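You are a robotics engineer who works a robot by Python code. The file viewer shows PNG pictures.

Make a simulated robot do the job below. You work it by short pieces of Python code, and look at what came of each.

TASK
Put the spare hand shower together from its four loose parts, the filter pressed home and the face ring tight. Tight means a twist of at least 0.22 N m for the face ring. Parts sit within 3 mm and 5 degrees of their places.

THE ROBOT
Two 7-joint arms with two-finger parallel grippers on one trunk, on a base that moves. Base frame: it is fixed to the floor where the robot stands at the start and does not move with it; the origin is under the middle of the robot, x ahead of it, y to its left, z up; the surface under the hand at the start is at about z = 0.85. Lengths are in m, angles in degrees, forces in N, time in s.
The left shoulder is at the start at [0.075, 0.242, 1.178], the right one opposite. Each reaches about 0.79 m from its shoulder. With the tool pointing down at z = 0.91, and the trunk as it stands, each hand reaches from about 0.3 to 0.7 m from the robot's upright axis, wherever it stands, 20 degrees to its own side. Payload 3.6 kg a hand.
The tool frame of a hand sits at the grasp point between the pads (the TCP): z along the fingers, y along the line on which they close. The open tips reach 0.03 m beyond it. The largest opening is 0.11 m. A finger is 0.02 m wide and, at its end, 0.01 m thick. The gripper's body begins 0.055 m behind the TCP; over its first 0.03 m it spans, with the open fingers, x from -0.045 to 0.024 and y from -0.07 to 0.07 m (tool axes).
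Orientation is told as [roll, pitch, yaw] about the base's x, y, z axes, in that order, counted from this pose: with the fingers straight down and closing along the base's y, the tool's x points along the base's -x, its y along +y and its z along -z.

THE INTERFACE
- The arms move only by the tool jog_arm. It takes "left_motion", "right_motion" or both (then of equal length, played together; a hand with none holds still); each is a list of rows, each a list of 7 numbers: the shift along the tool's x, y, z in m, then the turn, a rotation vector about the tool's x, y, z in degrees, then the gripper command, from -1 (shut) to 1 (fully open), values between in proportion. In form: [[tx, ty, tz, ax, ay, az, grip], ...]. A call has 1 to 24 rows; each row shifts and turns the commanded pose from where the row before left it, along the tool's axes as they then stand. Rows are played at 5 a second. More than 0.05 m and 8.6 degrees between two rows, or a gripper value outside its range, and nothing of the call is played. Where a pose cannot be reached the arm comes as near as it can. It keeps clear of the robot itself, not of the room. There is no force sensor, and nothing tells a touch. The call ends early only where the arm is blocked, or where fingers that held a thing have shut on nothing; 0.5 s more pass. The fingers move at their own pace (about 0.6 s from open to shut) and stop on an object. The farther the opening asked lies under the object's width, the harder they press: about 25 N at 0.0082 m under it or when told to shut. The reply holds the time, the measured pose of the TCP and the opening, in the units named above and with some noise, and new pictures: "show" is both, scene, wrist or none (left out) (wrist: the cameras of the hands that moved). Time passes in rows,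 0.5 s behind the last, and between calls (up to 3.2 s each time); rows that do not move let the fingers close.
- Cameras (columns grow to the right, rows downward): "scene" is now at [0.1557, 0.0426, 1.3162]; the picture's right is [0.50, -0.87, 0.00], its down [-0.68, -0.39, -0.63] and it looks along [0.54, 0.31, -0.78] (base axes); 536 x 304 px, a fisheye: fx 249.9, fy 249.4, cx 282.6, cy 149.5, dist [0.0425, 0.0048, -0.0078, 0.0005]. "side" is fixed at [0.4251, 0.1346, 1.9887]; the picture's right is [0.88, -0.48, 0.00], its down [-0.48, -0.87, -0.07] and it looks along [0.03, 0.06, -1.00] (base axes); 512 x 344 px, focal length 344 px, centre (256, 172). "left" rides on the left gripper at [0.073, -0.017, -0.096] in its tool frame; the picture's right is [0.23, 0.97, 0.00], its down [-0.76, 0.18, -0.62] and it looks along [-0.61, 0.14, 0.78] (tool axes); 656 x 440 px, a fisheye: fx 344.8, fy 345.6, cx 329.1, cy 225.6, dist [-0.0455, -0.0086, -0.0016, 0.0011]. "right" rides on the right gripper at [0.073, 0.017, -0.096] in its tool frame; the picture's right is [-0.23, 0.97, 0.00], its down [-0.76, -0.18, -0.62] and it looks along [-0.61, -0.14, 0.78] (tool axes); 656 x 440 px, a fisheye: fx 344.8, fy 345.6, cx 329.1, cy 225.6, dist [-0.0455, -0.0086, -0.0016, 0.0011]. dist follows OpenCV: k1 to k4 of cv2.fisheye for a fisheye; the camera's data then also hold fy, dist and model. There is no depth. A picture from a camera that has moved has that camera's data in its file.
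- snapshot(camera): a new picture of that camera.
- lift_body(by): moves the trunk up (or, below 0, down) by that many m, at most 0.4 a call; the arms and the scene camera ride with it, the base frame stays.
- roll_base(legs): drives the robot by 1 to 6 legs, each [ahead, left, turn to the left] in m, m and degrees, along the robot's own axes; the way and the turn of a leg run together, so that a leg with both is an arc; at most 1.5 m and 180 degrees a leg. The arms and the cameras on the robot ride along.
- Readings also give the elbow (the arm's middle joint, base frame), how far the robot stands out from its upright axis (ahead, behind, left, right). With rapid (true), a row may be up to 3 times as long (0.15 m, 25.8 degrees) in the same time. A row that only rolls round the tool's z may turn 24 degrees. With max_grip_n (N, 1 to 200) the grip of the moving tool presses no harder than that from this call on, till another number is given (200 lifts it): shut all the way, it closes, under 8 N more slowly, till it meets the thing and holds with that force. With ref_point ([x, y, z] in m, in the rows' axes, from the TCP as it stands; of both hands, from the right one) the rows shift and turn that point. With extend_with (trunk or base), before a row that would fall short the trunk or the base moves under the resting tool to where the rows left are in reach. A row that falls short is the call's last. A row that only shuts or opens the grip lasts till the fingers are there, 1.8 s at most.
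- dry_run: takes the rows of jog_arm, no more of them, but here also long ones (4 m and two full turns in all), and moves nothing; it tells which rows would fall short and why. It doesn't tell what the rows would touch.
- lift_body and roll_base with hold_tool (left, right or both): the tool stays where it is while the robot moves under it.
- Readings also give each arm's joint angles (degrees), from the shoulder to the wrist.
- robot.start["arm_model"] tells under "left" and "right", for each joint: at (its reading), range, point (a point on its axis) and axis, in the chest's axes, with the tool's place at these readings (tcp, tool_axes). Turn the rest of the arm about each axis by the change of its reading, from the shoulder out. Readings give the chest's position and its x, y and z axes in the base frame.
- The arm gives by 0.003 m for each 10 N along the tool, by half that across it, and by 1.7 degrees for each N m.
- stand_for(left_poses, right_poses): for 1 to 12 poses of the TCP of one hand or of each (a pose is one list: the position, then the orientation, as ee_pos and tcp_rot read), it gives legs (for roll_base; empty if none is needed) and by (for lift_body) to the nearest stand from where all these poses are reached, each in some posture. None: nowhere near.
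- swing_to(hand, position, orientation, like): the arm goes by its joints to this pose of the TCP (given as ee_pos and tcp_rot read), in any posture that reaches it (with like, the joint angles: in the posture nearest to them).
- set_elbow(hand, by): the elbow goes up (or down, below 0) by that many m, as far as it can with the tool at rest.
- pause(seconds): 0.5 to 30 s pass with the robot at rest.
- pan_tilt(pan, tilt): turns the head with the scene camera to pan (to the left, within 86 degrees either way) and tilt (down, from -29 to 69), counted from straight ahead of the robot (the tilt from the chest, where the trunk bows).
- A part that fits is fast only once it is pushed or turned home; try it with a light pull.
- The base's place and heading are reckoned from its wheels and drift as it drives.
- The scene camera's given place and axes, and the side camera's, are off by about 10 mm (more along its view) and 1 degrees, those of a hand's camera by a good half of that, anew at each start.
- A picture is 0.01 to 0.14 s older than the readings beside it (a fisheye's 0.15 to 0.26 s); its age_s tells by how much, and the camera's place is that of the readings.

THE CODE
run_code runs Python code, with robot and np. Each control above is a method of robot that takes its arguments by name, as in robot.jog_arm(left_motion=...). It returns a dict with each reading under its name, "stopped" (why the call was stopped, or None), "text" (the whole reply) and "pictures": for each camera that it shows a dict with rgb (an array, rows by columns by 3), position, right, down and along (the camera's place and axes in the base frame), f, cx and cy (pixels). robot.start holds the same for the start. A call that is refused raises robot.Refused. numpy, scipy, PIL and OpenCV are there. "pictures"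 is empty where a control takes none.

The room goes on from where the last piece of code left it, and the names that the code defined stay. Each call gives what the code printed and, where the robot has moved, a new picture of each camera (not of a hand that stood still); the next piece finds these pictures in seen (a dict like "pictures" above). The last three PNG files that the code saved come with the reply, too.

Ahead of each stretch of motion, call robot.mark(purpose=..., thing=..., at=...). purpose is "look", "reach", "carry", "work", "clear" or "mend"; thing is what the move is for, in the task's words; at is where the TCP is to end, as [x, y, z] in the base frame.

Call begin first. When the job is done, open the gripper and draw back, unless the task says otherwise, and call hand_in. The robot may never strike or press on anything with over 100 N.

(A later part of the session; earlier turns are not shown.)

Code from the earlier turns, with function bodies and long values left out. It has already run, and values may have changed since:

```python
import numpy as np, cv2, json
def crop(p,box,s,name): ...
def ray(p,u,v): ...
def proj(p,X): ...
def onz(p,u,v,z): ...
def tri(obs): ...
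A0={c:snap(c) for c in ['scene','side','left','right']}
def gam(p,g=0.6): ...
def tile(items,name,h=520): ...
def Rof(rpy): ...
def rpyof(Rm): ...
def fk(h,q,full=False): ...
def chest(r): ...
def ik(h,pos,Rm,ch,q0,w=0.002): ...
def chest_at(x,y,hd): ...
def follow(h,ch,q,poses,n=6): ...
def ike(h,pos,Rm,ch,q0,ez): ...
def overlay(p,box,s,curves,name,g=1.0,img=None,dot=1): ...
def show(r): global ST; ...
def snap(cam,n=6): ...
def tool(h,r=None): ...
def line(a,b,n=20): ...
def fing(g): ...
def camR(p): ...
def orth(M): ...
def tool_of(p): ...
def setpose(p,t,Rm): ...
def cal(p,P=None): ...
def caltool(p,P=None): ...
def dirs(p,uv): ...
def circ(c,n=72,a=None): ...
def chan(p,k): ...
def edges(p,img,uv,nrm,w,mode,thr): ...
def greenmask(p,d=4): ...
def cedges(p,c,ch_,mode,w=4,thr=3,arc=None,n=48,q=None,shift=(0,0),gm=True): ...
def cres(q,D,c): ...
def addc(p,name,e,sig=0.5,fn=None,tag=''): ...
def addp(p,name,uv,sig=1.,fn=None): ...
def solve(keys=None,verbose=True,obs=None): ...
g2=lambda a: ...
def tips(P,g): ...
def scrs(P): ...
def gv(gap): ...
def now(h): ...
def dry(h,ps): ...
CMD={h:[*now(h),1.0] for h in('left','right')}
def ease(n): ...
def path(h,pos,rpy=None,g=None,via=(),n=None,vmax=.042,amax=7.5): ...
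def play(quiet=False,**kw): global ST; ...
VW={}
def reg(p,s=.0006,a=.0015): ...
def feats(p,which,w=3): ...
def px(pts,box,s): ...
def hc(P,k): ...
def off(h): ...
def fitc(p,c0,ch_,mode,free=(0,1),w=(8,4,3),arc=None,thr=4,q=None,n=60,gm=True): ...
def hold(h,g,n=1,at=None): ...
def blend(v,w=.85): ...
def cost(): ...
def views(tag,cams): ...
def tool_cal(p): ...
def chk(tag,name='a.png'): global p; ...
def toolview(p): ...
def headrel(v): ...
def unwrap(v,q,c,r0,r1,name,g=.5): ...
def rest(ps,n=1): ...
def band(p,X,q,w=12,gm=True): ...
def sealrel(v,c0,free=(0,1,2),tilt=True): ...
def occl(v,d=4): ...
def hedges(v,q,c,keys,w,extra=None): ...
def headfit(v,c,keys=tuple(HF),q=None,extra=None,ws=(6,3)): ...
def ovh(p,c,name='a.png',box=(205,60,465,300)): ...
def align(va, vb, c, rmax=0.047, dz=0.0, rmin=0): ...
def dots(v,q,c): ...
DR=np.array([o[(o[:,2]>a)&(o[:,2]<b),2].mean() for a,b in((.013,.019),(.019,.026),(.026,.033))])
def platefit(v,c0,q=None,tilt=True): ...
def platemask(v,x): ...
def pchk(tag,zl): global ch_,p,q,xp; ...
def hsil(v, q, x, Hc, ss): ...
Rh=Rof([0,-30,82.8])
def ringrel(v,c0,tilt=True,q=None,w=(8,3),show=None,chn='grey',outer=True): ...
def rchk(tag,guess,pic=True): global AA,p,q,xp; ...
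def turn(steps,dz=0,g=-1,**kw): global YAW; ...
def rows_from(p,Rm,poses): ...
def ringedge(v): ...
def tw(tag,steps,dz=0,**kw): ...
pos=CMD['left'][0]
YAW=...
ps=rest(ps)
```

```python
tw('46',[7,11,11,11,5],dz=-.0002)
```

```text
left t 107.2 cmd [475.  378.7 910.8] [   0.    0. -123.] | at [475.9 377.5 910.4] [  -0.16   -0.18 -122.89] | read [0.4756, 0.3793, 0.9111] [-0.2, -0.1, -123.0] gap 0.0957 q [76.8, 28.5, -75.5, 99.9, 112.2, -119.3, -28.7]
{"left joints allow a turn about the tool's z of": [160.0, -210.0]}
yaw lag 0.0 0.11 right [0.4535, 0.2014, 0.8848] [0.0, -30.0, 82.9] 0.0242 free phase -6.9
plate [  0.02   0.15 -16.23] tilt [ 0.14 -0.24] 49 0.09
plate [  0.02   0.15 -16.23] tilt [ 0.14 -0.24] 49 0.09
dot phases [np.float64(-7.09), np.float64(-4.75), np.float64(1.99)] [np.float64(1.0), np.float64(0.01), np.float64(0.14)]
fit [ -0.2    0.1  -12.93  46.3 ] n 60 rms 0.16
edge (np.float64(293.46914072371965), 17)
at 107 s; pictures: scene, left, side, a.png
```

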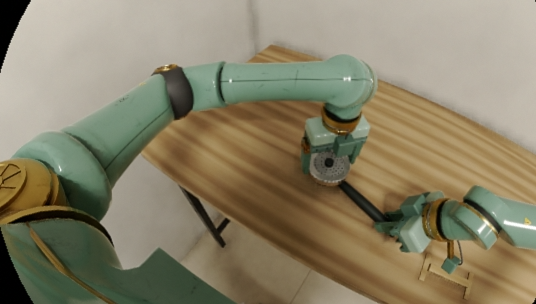

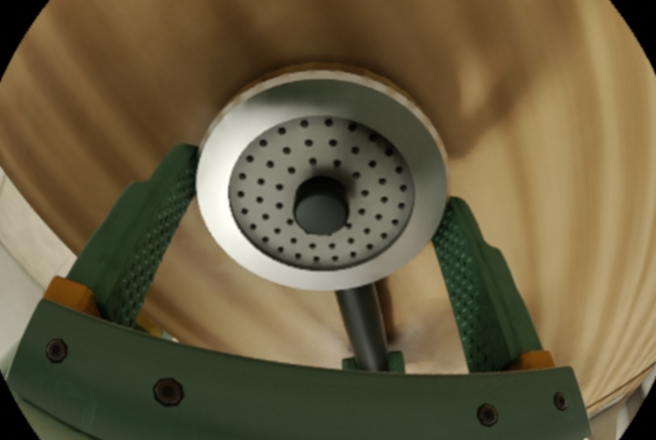

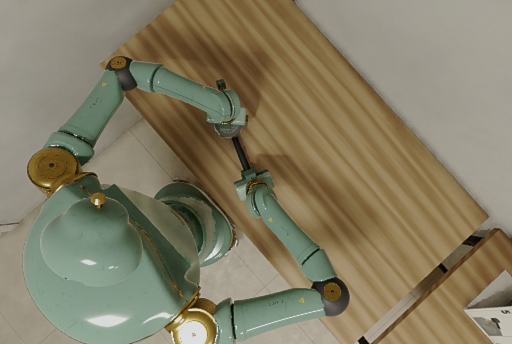

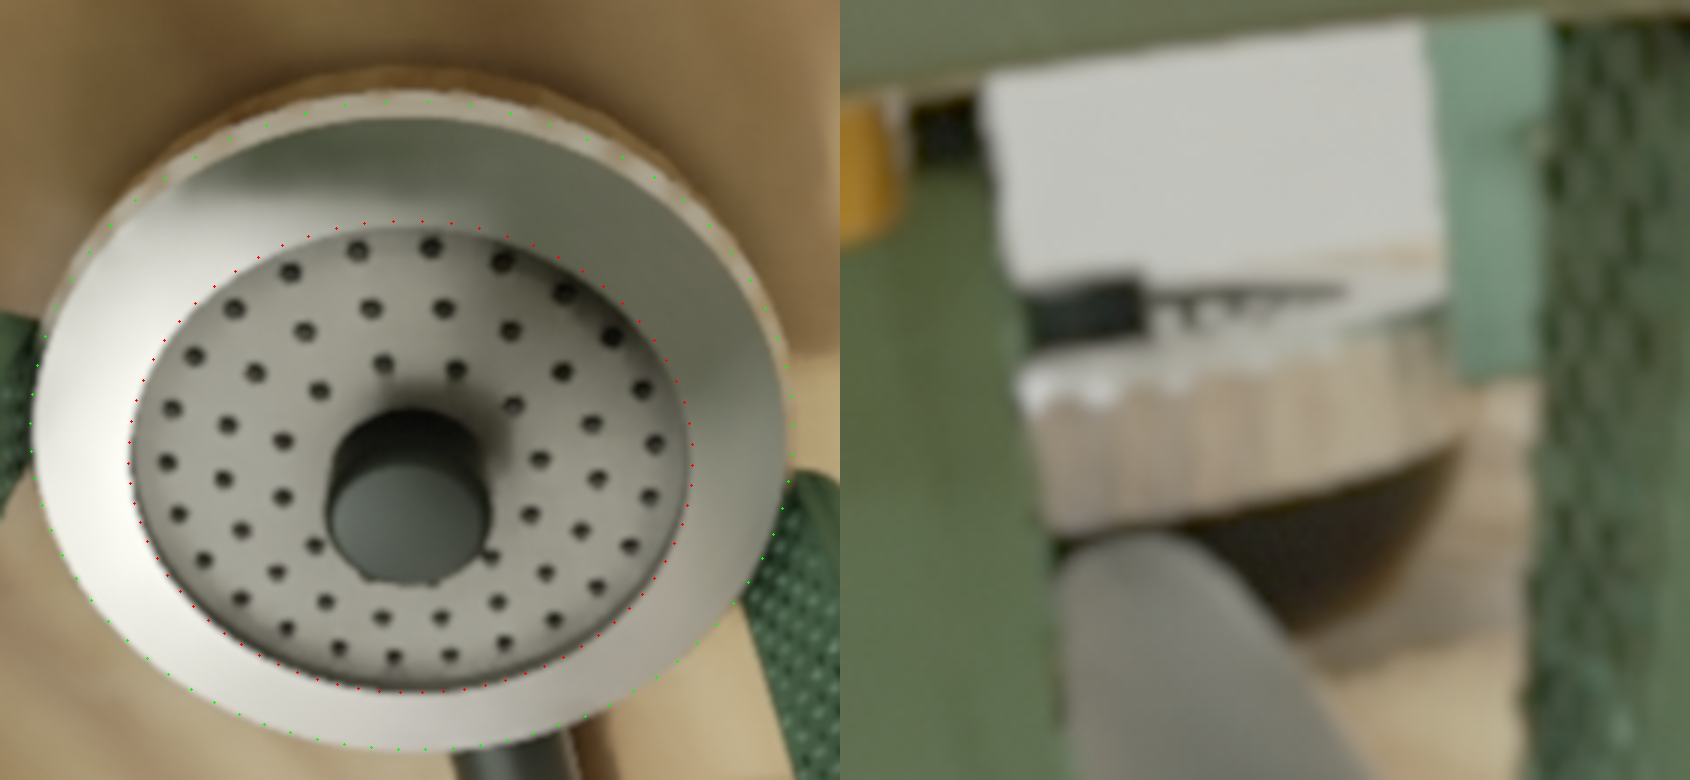

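```python
tw('47',[6,8,8,8,5])
```

```text
left t 108.7 cmd [475.  378.7 910.8] [   0.    0. -158.] | at [475.2 378.5 910. ] [   0.15   -0.12 -157.65] | read [0.4761, 0.3786, 0.9119] [0.2, -0.2, -157.8] gap 0.0944 q [73.0, 27.6, -70.3, 100.0, 112.4, -124.7, -61.5]
{"left joints allow a turn about the tool's z of": [130.0, -270.0]}
yaw lag 0.2 0.35 right [0.453, 0.2011, 0.8847] [0.0, -30.0, 82.9] 0.0242 free phase -1.9
plate [  0.76  -0.24 -17.05] tilt [ 0.02 -0.22] 50 0.07
plate [  0.76  -0.24 -17.05] tilt [ 0.02 -0.22] 50 0.07
dot phases [np.float64(-2.22), np.float64(8.33), np.float64(3.71)] [np.float64(1.0), np.float64(0.02), np.float64(0.06)]
fit [ -0.2    0.1  -13.58  46.3 ] n 60 rms 0.24
edge (np.float64(293.39204232310436), 17)
at 109 s; pictures: scene, left, side, a.png
```

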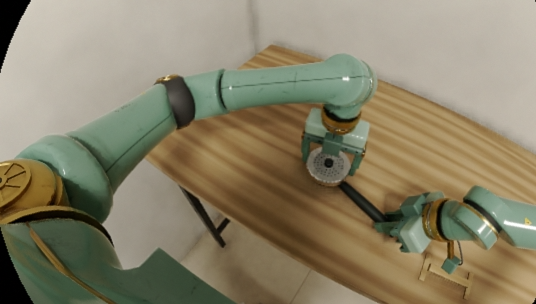

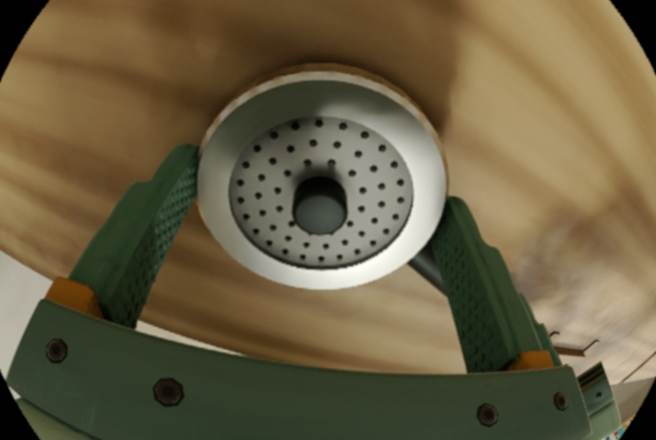

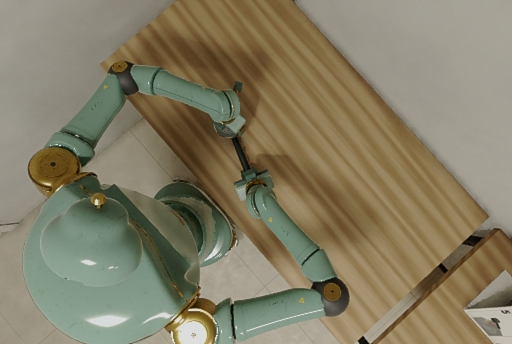

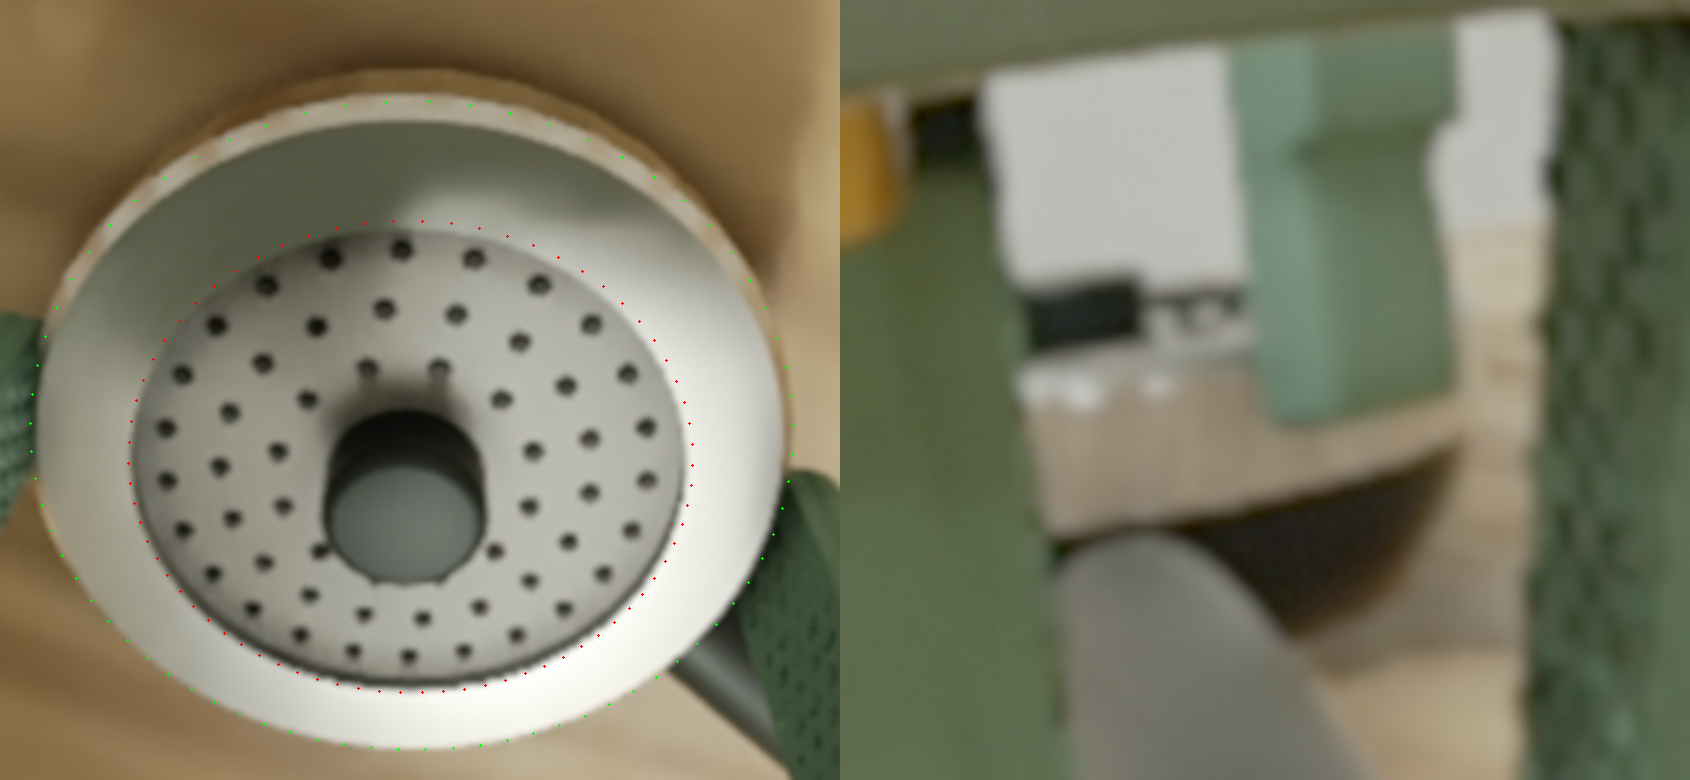

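```python
def phase(v):
    q=toolview(v); x=platefit(v,[.0005,0,-.017]); o=dots(v,q,x); X=np.array([onz(q,u,w,x[2])[:2]-x[:2] for u,w,_ in o]); a=np.arctan2(X[:,1],X[:,0]); k=np.argmin(abs(o[:,2:3]-DR),1)
    return np.round([np.degrees(np.angle(np.exp(1j*n*a[k==i]).mean()))/n for i,n in enumerate((12,18,24))],2)
print(phase(VW['47left']))
tw('48',[0,0,0,.5,.5],max_grip_n=14); print(phase(VW['48left']))
```

```text
plate [  0.76  -0.24 -17.05] tilt [ 0.02 -0.22] 50 0.07
[-2.22 -2.17 -2.18]
left t 110.2 cmd [475.  378.7 910.8] [   0.    0. -159.] | at [476.3 379.1 910.1] [   0.2     0.35 -158.13] | read [0.4765, 0.3786, 0.9119] [0.2, 0.2, -158.2] gap 0.0939 q [72.8, 27.6, -70.2, 100.2, 111.9, -124.6, -61.9]
{"left joints allow a turn about the tool's z of": [120.0, -270.0]}
yaw lag 0.8 0.87 right [0.4531, 0.2012, 0.8848] [0.0, -30.0, 82.7] 0.0242 free phase -0.9
plate [  0.71  -0.24 -17.04] tilt [ 0.07 -0.32] 51 0.08
plate [  0.71  -0.24 -17.04] tilt [ 0.07 -0.32] 51 0.08
dot phases [np.float64(-1.85), np.float64(7.44), np.float64(4.34)] [np.float64(1.0), np.float64(0.02), np.float64(0.06)]
fit [ -0.2    0.1  -13.52  46.3 ] n 60 rms 0.24
edge (np.float64(293.3545743834977), 17)
plate [  0.71  -0.24 -17.04] tilt [ 0.07 -0.32] 51 0.08
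[-1.85 -1.85 -1.84]
at 110 s; pictures: scene, side, a.png
```

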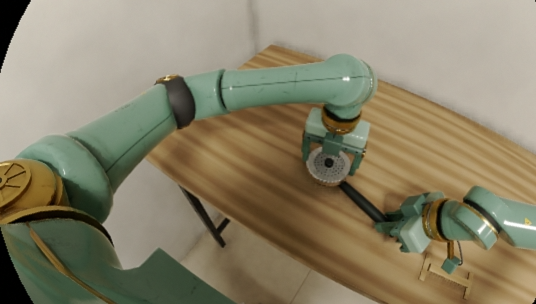

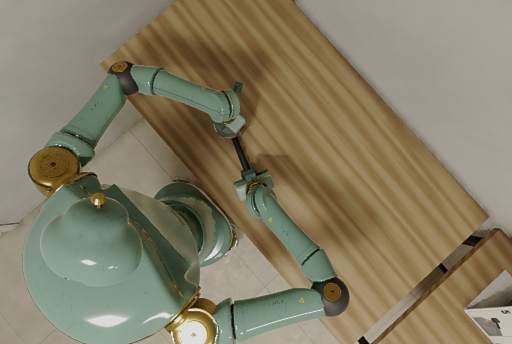

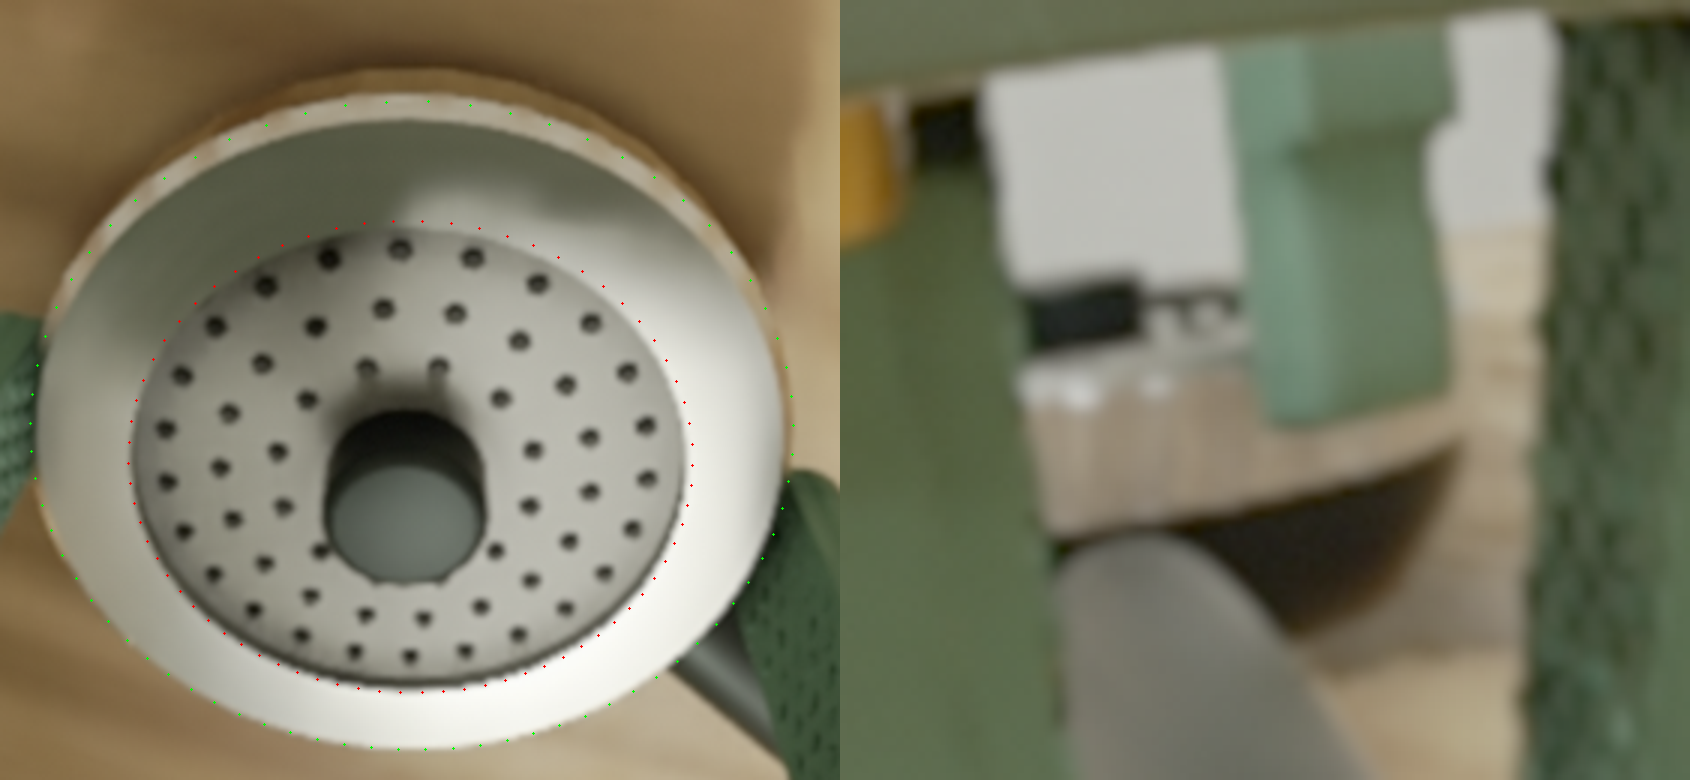

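```python
robot.mark(purpose='clear',thing='face ring',at=[.44,.45,1.03])
r=play(left=hold('left',1.,3))
print('lag',r['left_tcp_rot'][2]-YAW)
rchk('49',[0,0,-.017]); print(phase(VW['49left']),ringedge(AA['right']))
```

```text
left t 111.2 cmd [475.  378.7 910.8] [   0.    0. -159.] | at [476.8 379.8 910.8] [   0.21    0.2  -159.14] | read [0.4754, 0.3794, 0.9097] [0.2, 0.2, -159.2] gap 0.1099 q [72.7, 27.7, -70.1, 100.3, 111.9, -124.8, -63.0]
{"left joints allow a turn about the tool's z of": [120.0, -270.0]}
lag -0.19999999999998863
plate [  1.59   0.33 -16.53] tilt [ 0.09 -0.54] 51 0.11
plate [  1.59   0.33 -16.53] tilt [ 0.09 -0.54] 51 0.11
dot phases [np.float64(-0.47), np.float64(9.41), np.float64(7.56)] [np.float64(1.0), np.float64(0.01), np.float64(0.03)]
fit [ -0.2    0.1  -12.07  46.3 ] n 60 rms 0.24
plate [  1.59   0.33 -16.53] tilt [ 0.09 -0.54] 51 0.11
[-0.47 -0.4  -0.39] (np.float64(293.36899791182407), 17)
at 111 s; pictures: scene, left, side, a.png
```

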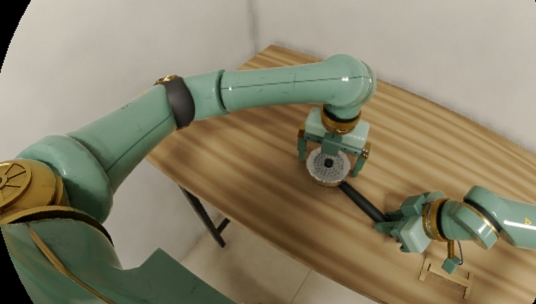

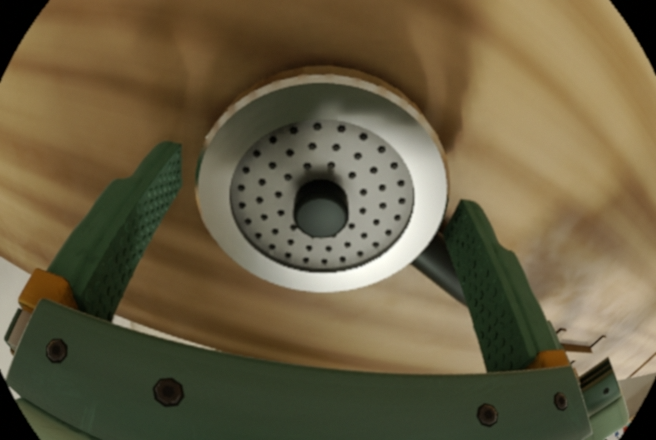

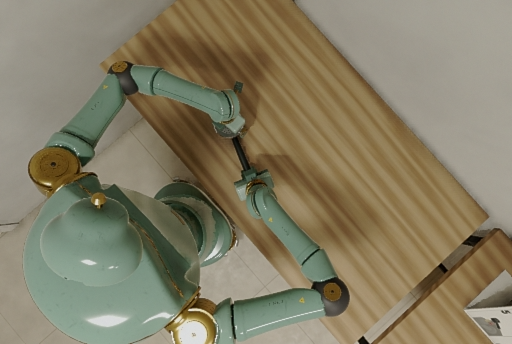

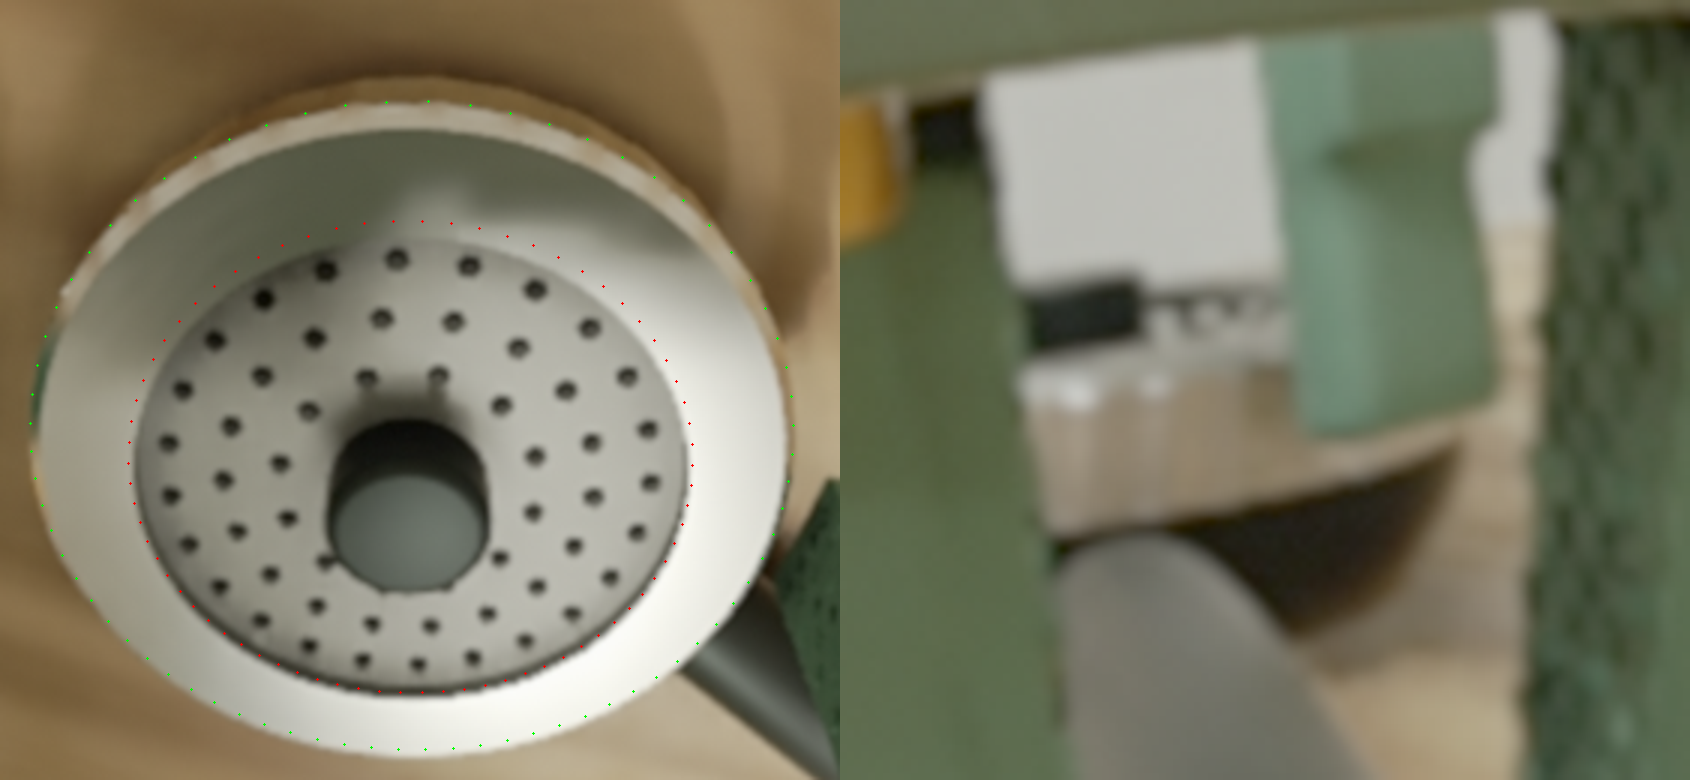

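```python
pl=CMD['left'][0]; pr=CMD['right'][0]
tl=pl+[-.02,.05,.12]; tr=pr-Rh[:,2]*.12+[0,0,.02]
robot.mark(purpose='clear',thing='hand shower',at=list(map(float,tr)))
play(right=hold('right',gv(.07)))
play(left=rest(path('left',tl,None,None,via=[pl+[0,0,.09]],n=10)),right=rest(path('right',tr,None,1.,n=10)))
Af=views('50',['left','right','scene','side'])
tile([(A0['side'],(140,30,400,250)),(Af['side'],(140,30,400,250))],'a.png',660)
tile([(gam(Af['scene'],.7),(290,130,480,304)),(gam(Af['right'],.7),(250,40,450,260))],'b.png',700)
```

```text
right t 112.1 cmd [452.6 202.5 884.5] [  0.  -30.   82.8] | at [451.3 201.7 884.5] [  0.15 -29.88  82.83] | read [0.4535, 0.2012, 0.8848] [0.0, -29.9, 82.9] gap 0.0697 q [99.0, 36.8, -116.5, 121.9, -131.3, 46.6, -164.3]
{"right joints allow a turn about the tool's z of": [360.0, -60.0]}
left t 114.8 cmd [ 455.   428.7 1030.8] [   0.    0. -159.] | at [ 454.7  430.  1030.7] [   0.09    0.18 -159.14] | read [0.456, 0.4293, 1.0308] [0.2, 0.2, -159.2] gap 0.1099 q [90.2, 37.8, -70.8, 106.9, 136.0, -132.7, -56.8]
right t 114.8 cmd [ 445.1  143.  1008.4] [  0.  -30.   82.8] | at [ 445.2  143.5 1009.4] [  0.2  -30.08  82.67] | read [0.4448, 0.1423, 1.0093] [0.0, -30.1, 82.7] gap 0.1088 q [142.1, 39.9, -140.3, 135.0, -94.4, 29.8, -172.6]
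{"left joints allow a turn about the tool's z of": [140.0, -280.0], "right joints allow a turn about the tool's z of": [350.0, 0.0]}
at 115 s; pictures: scene, right, left, side, a.png, b.png
```

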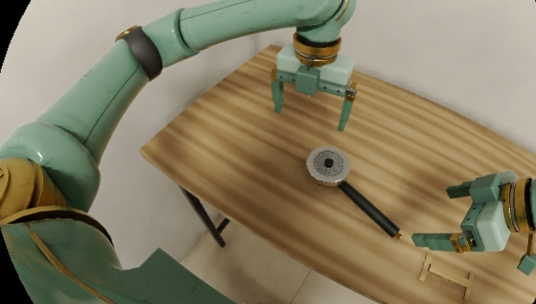

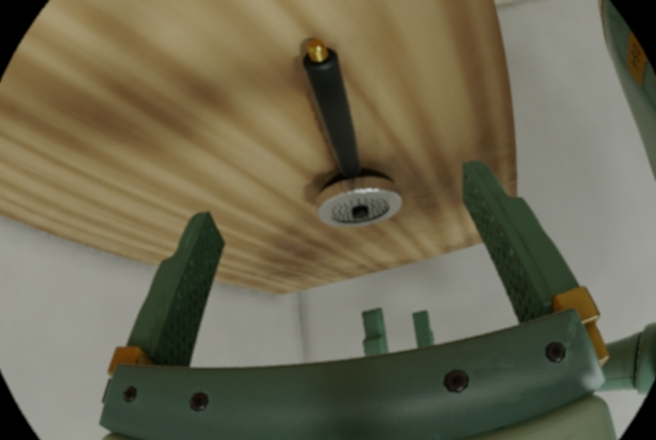

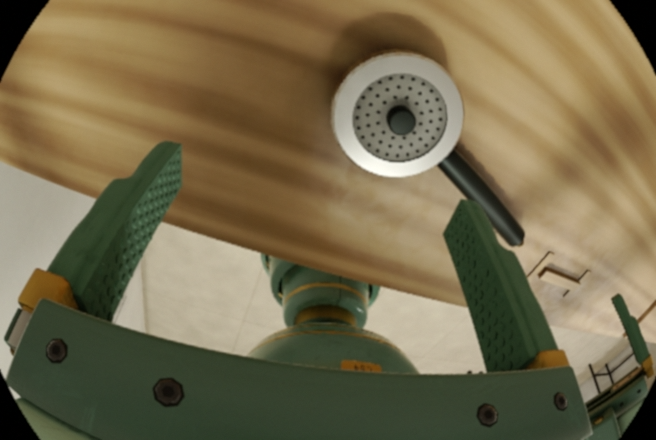

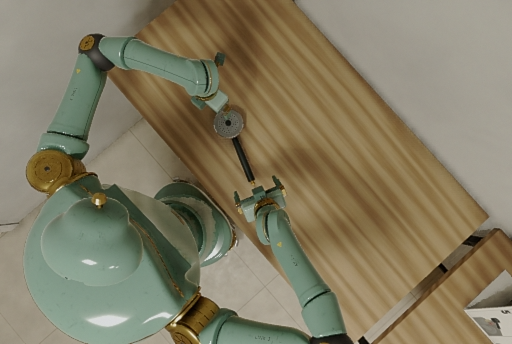

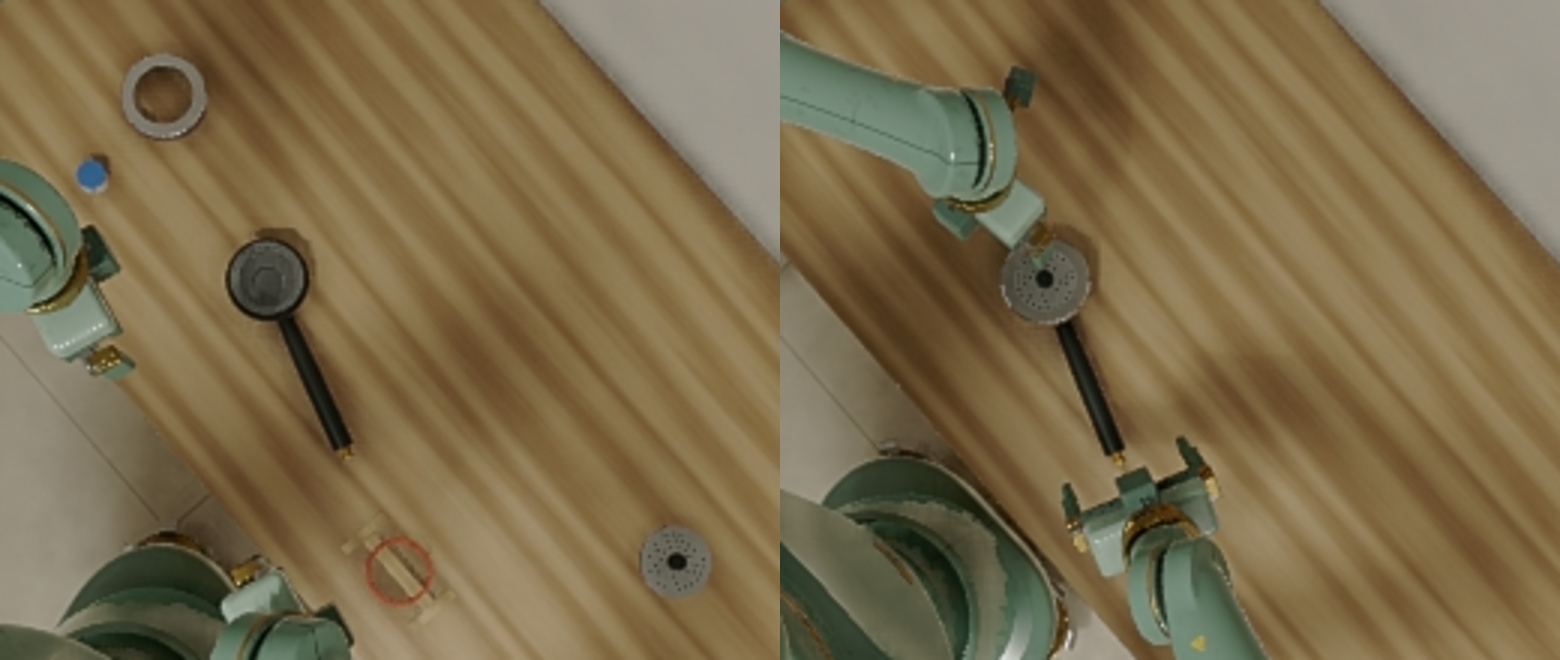

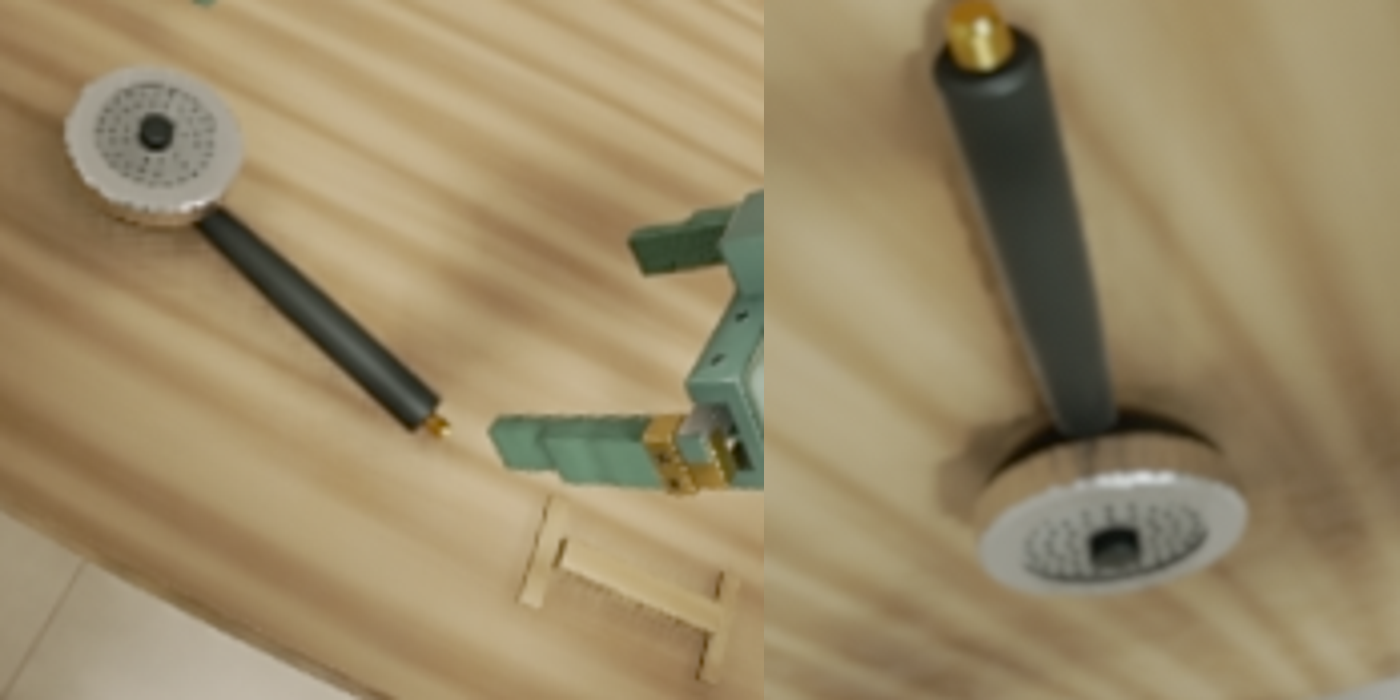

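Request:
hand_in()

```text
Handed in.
```

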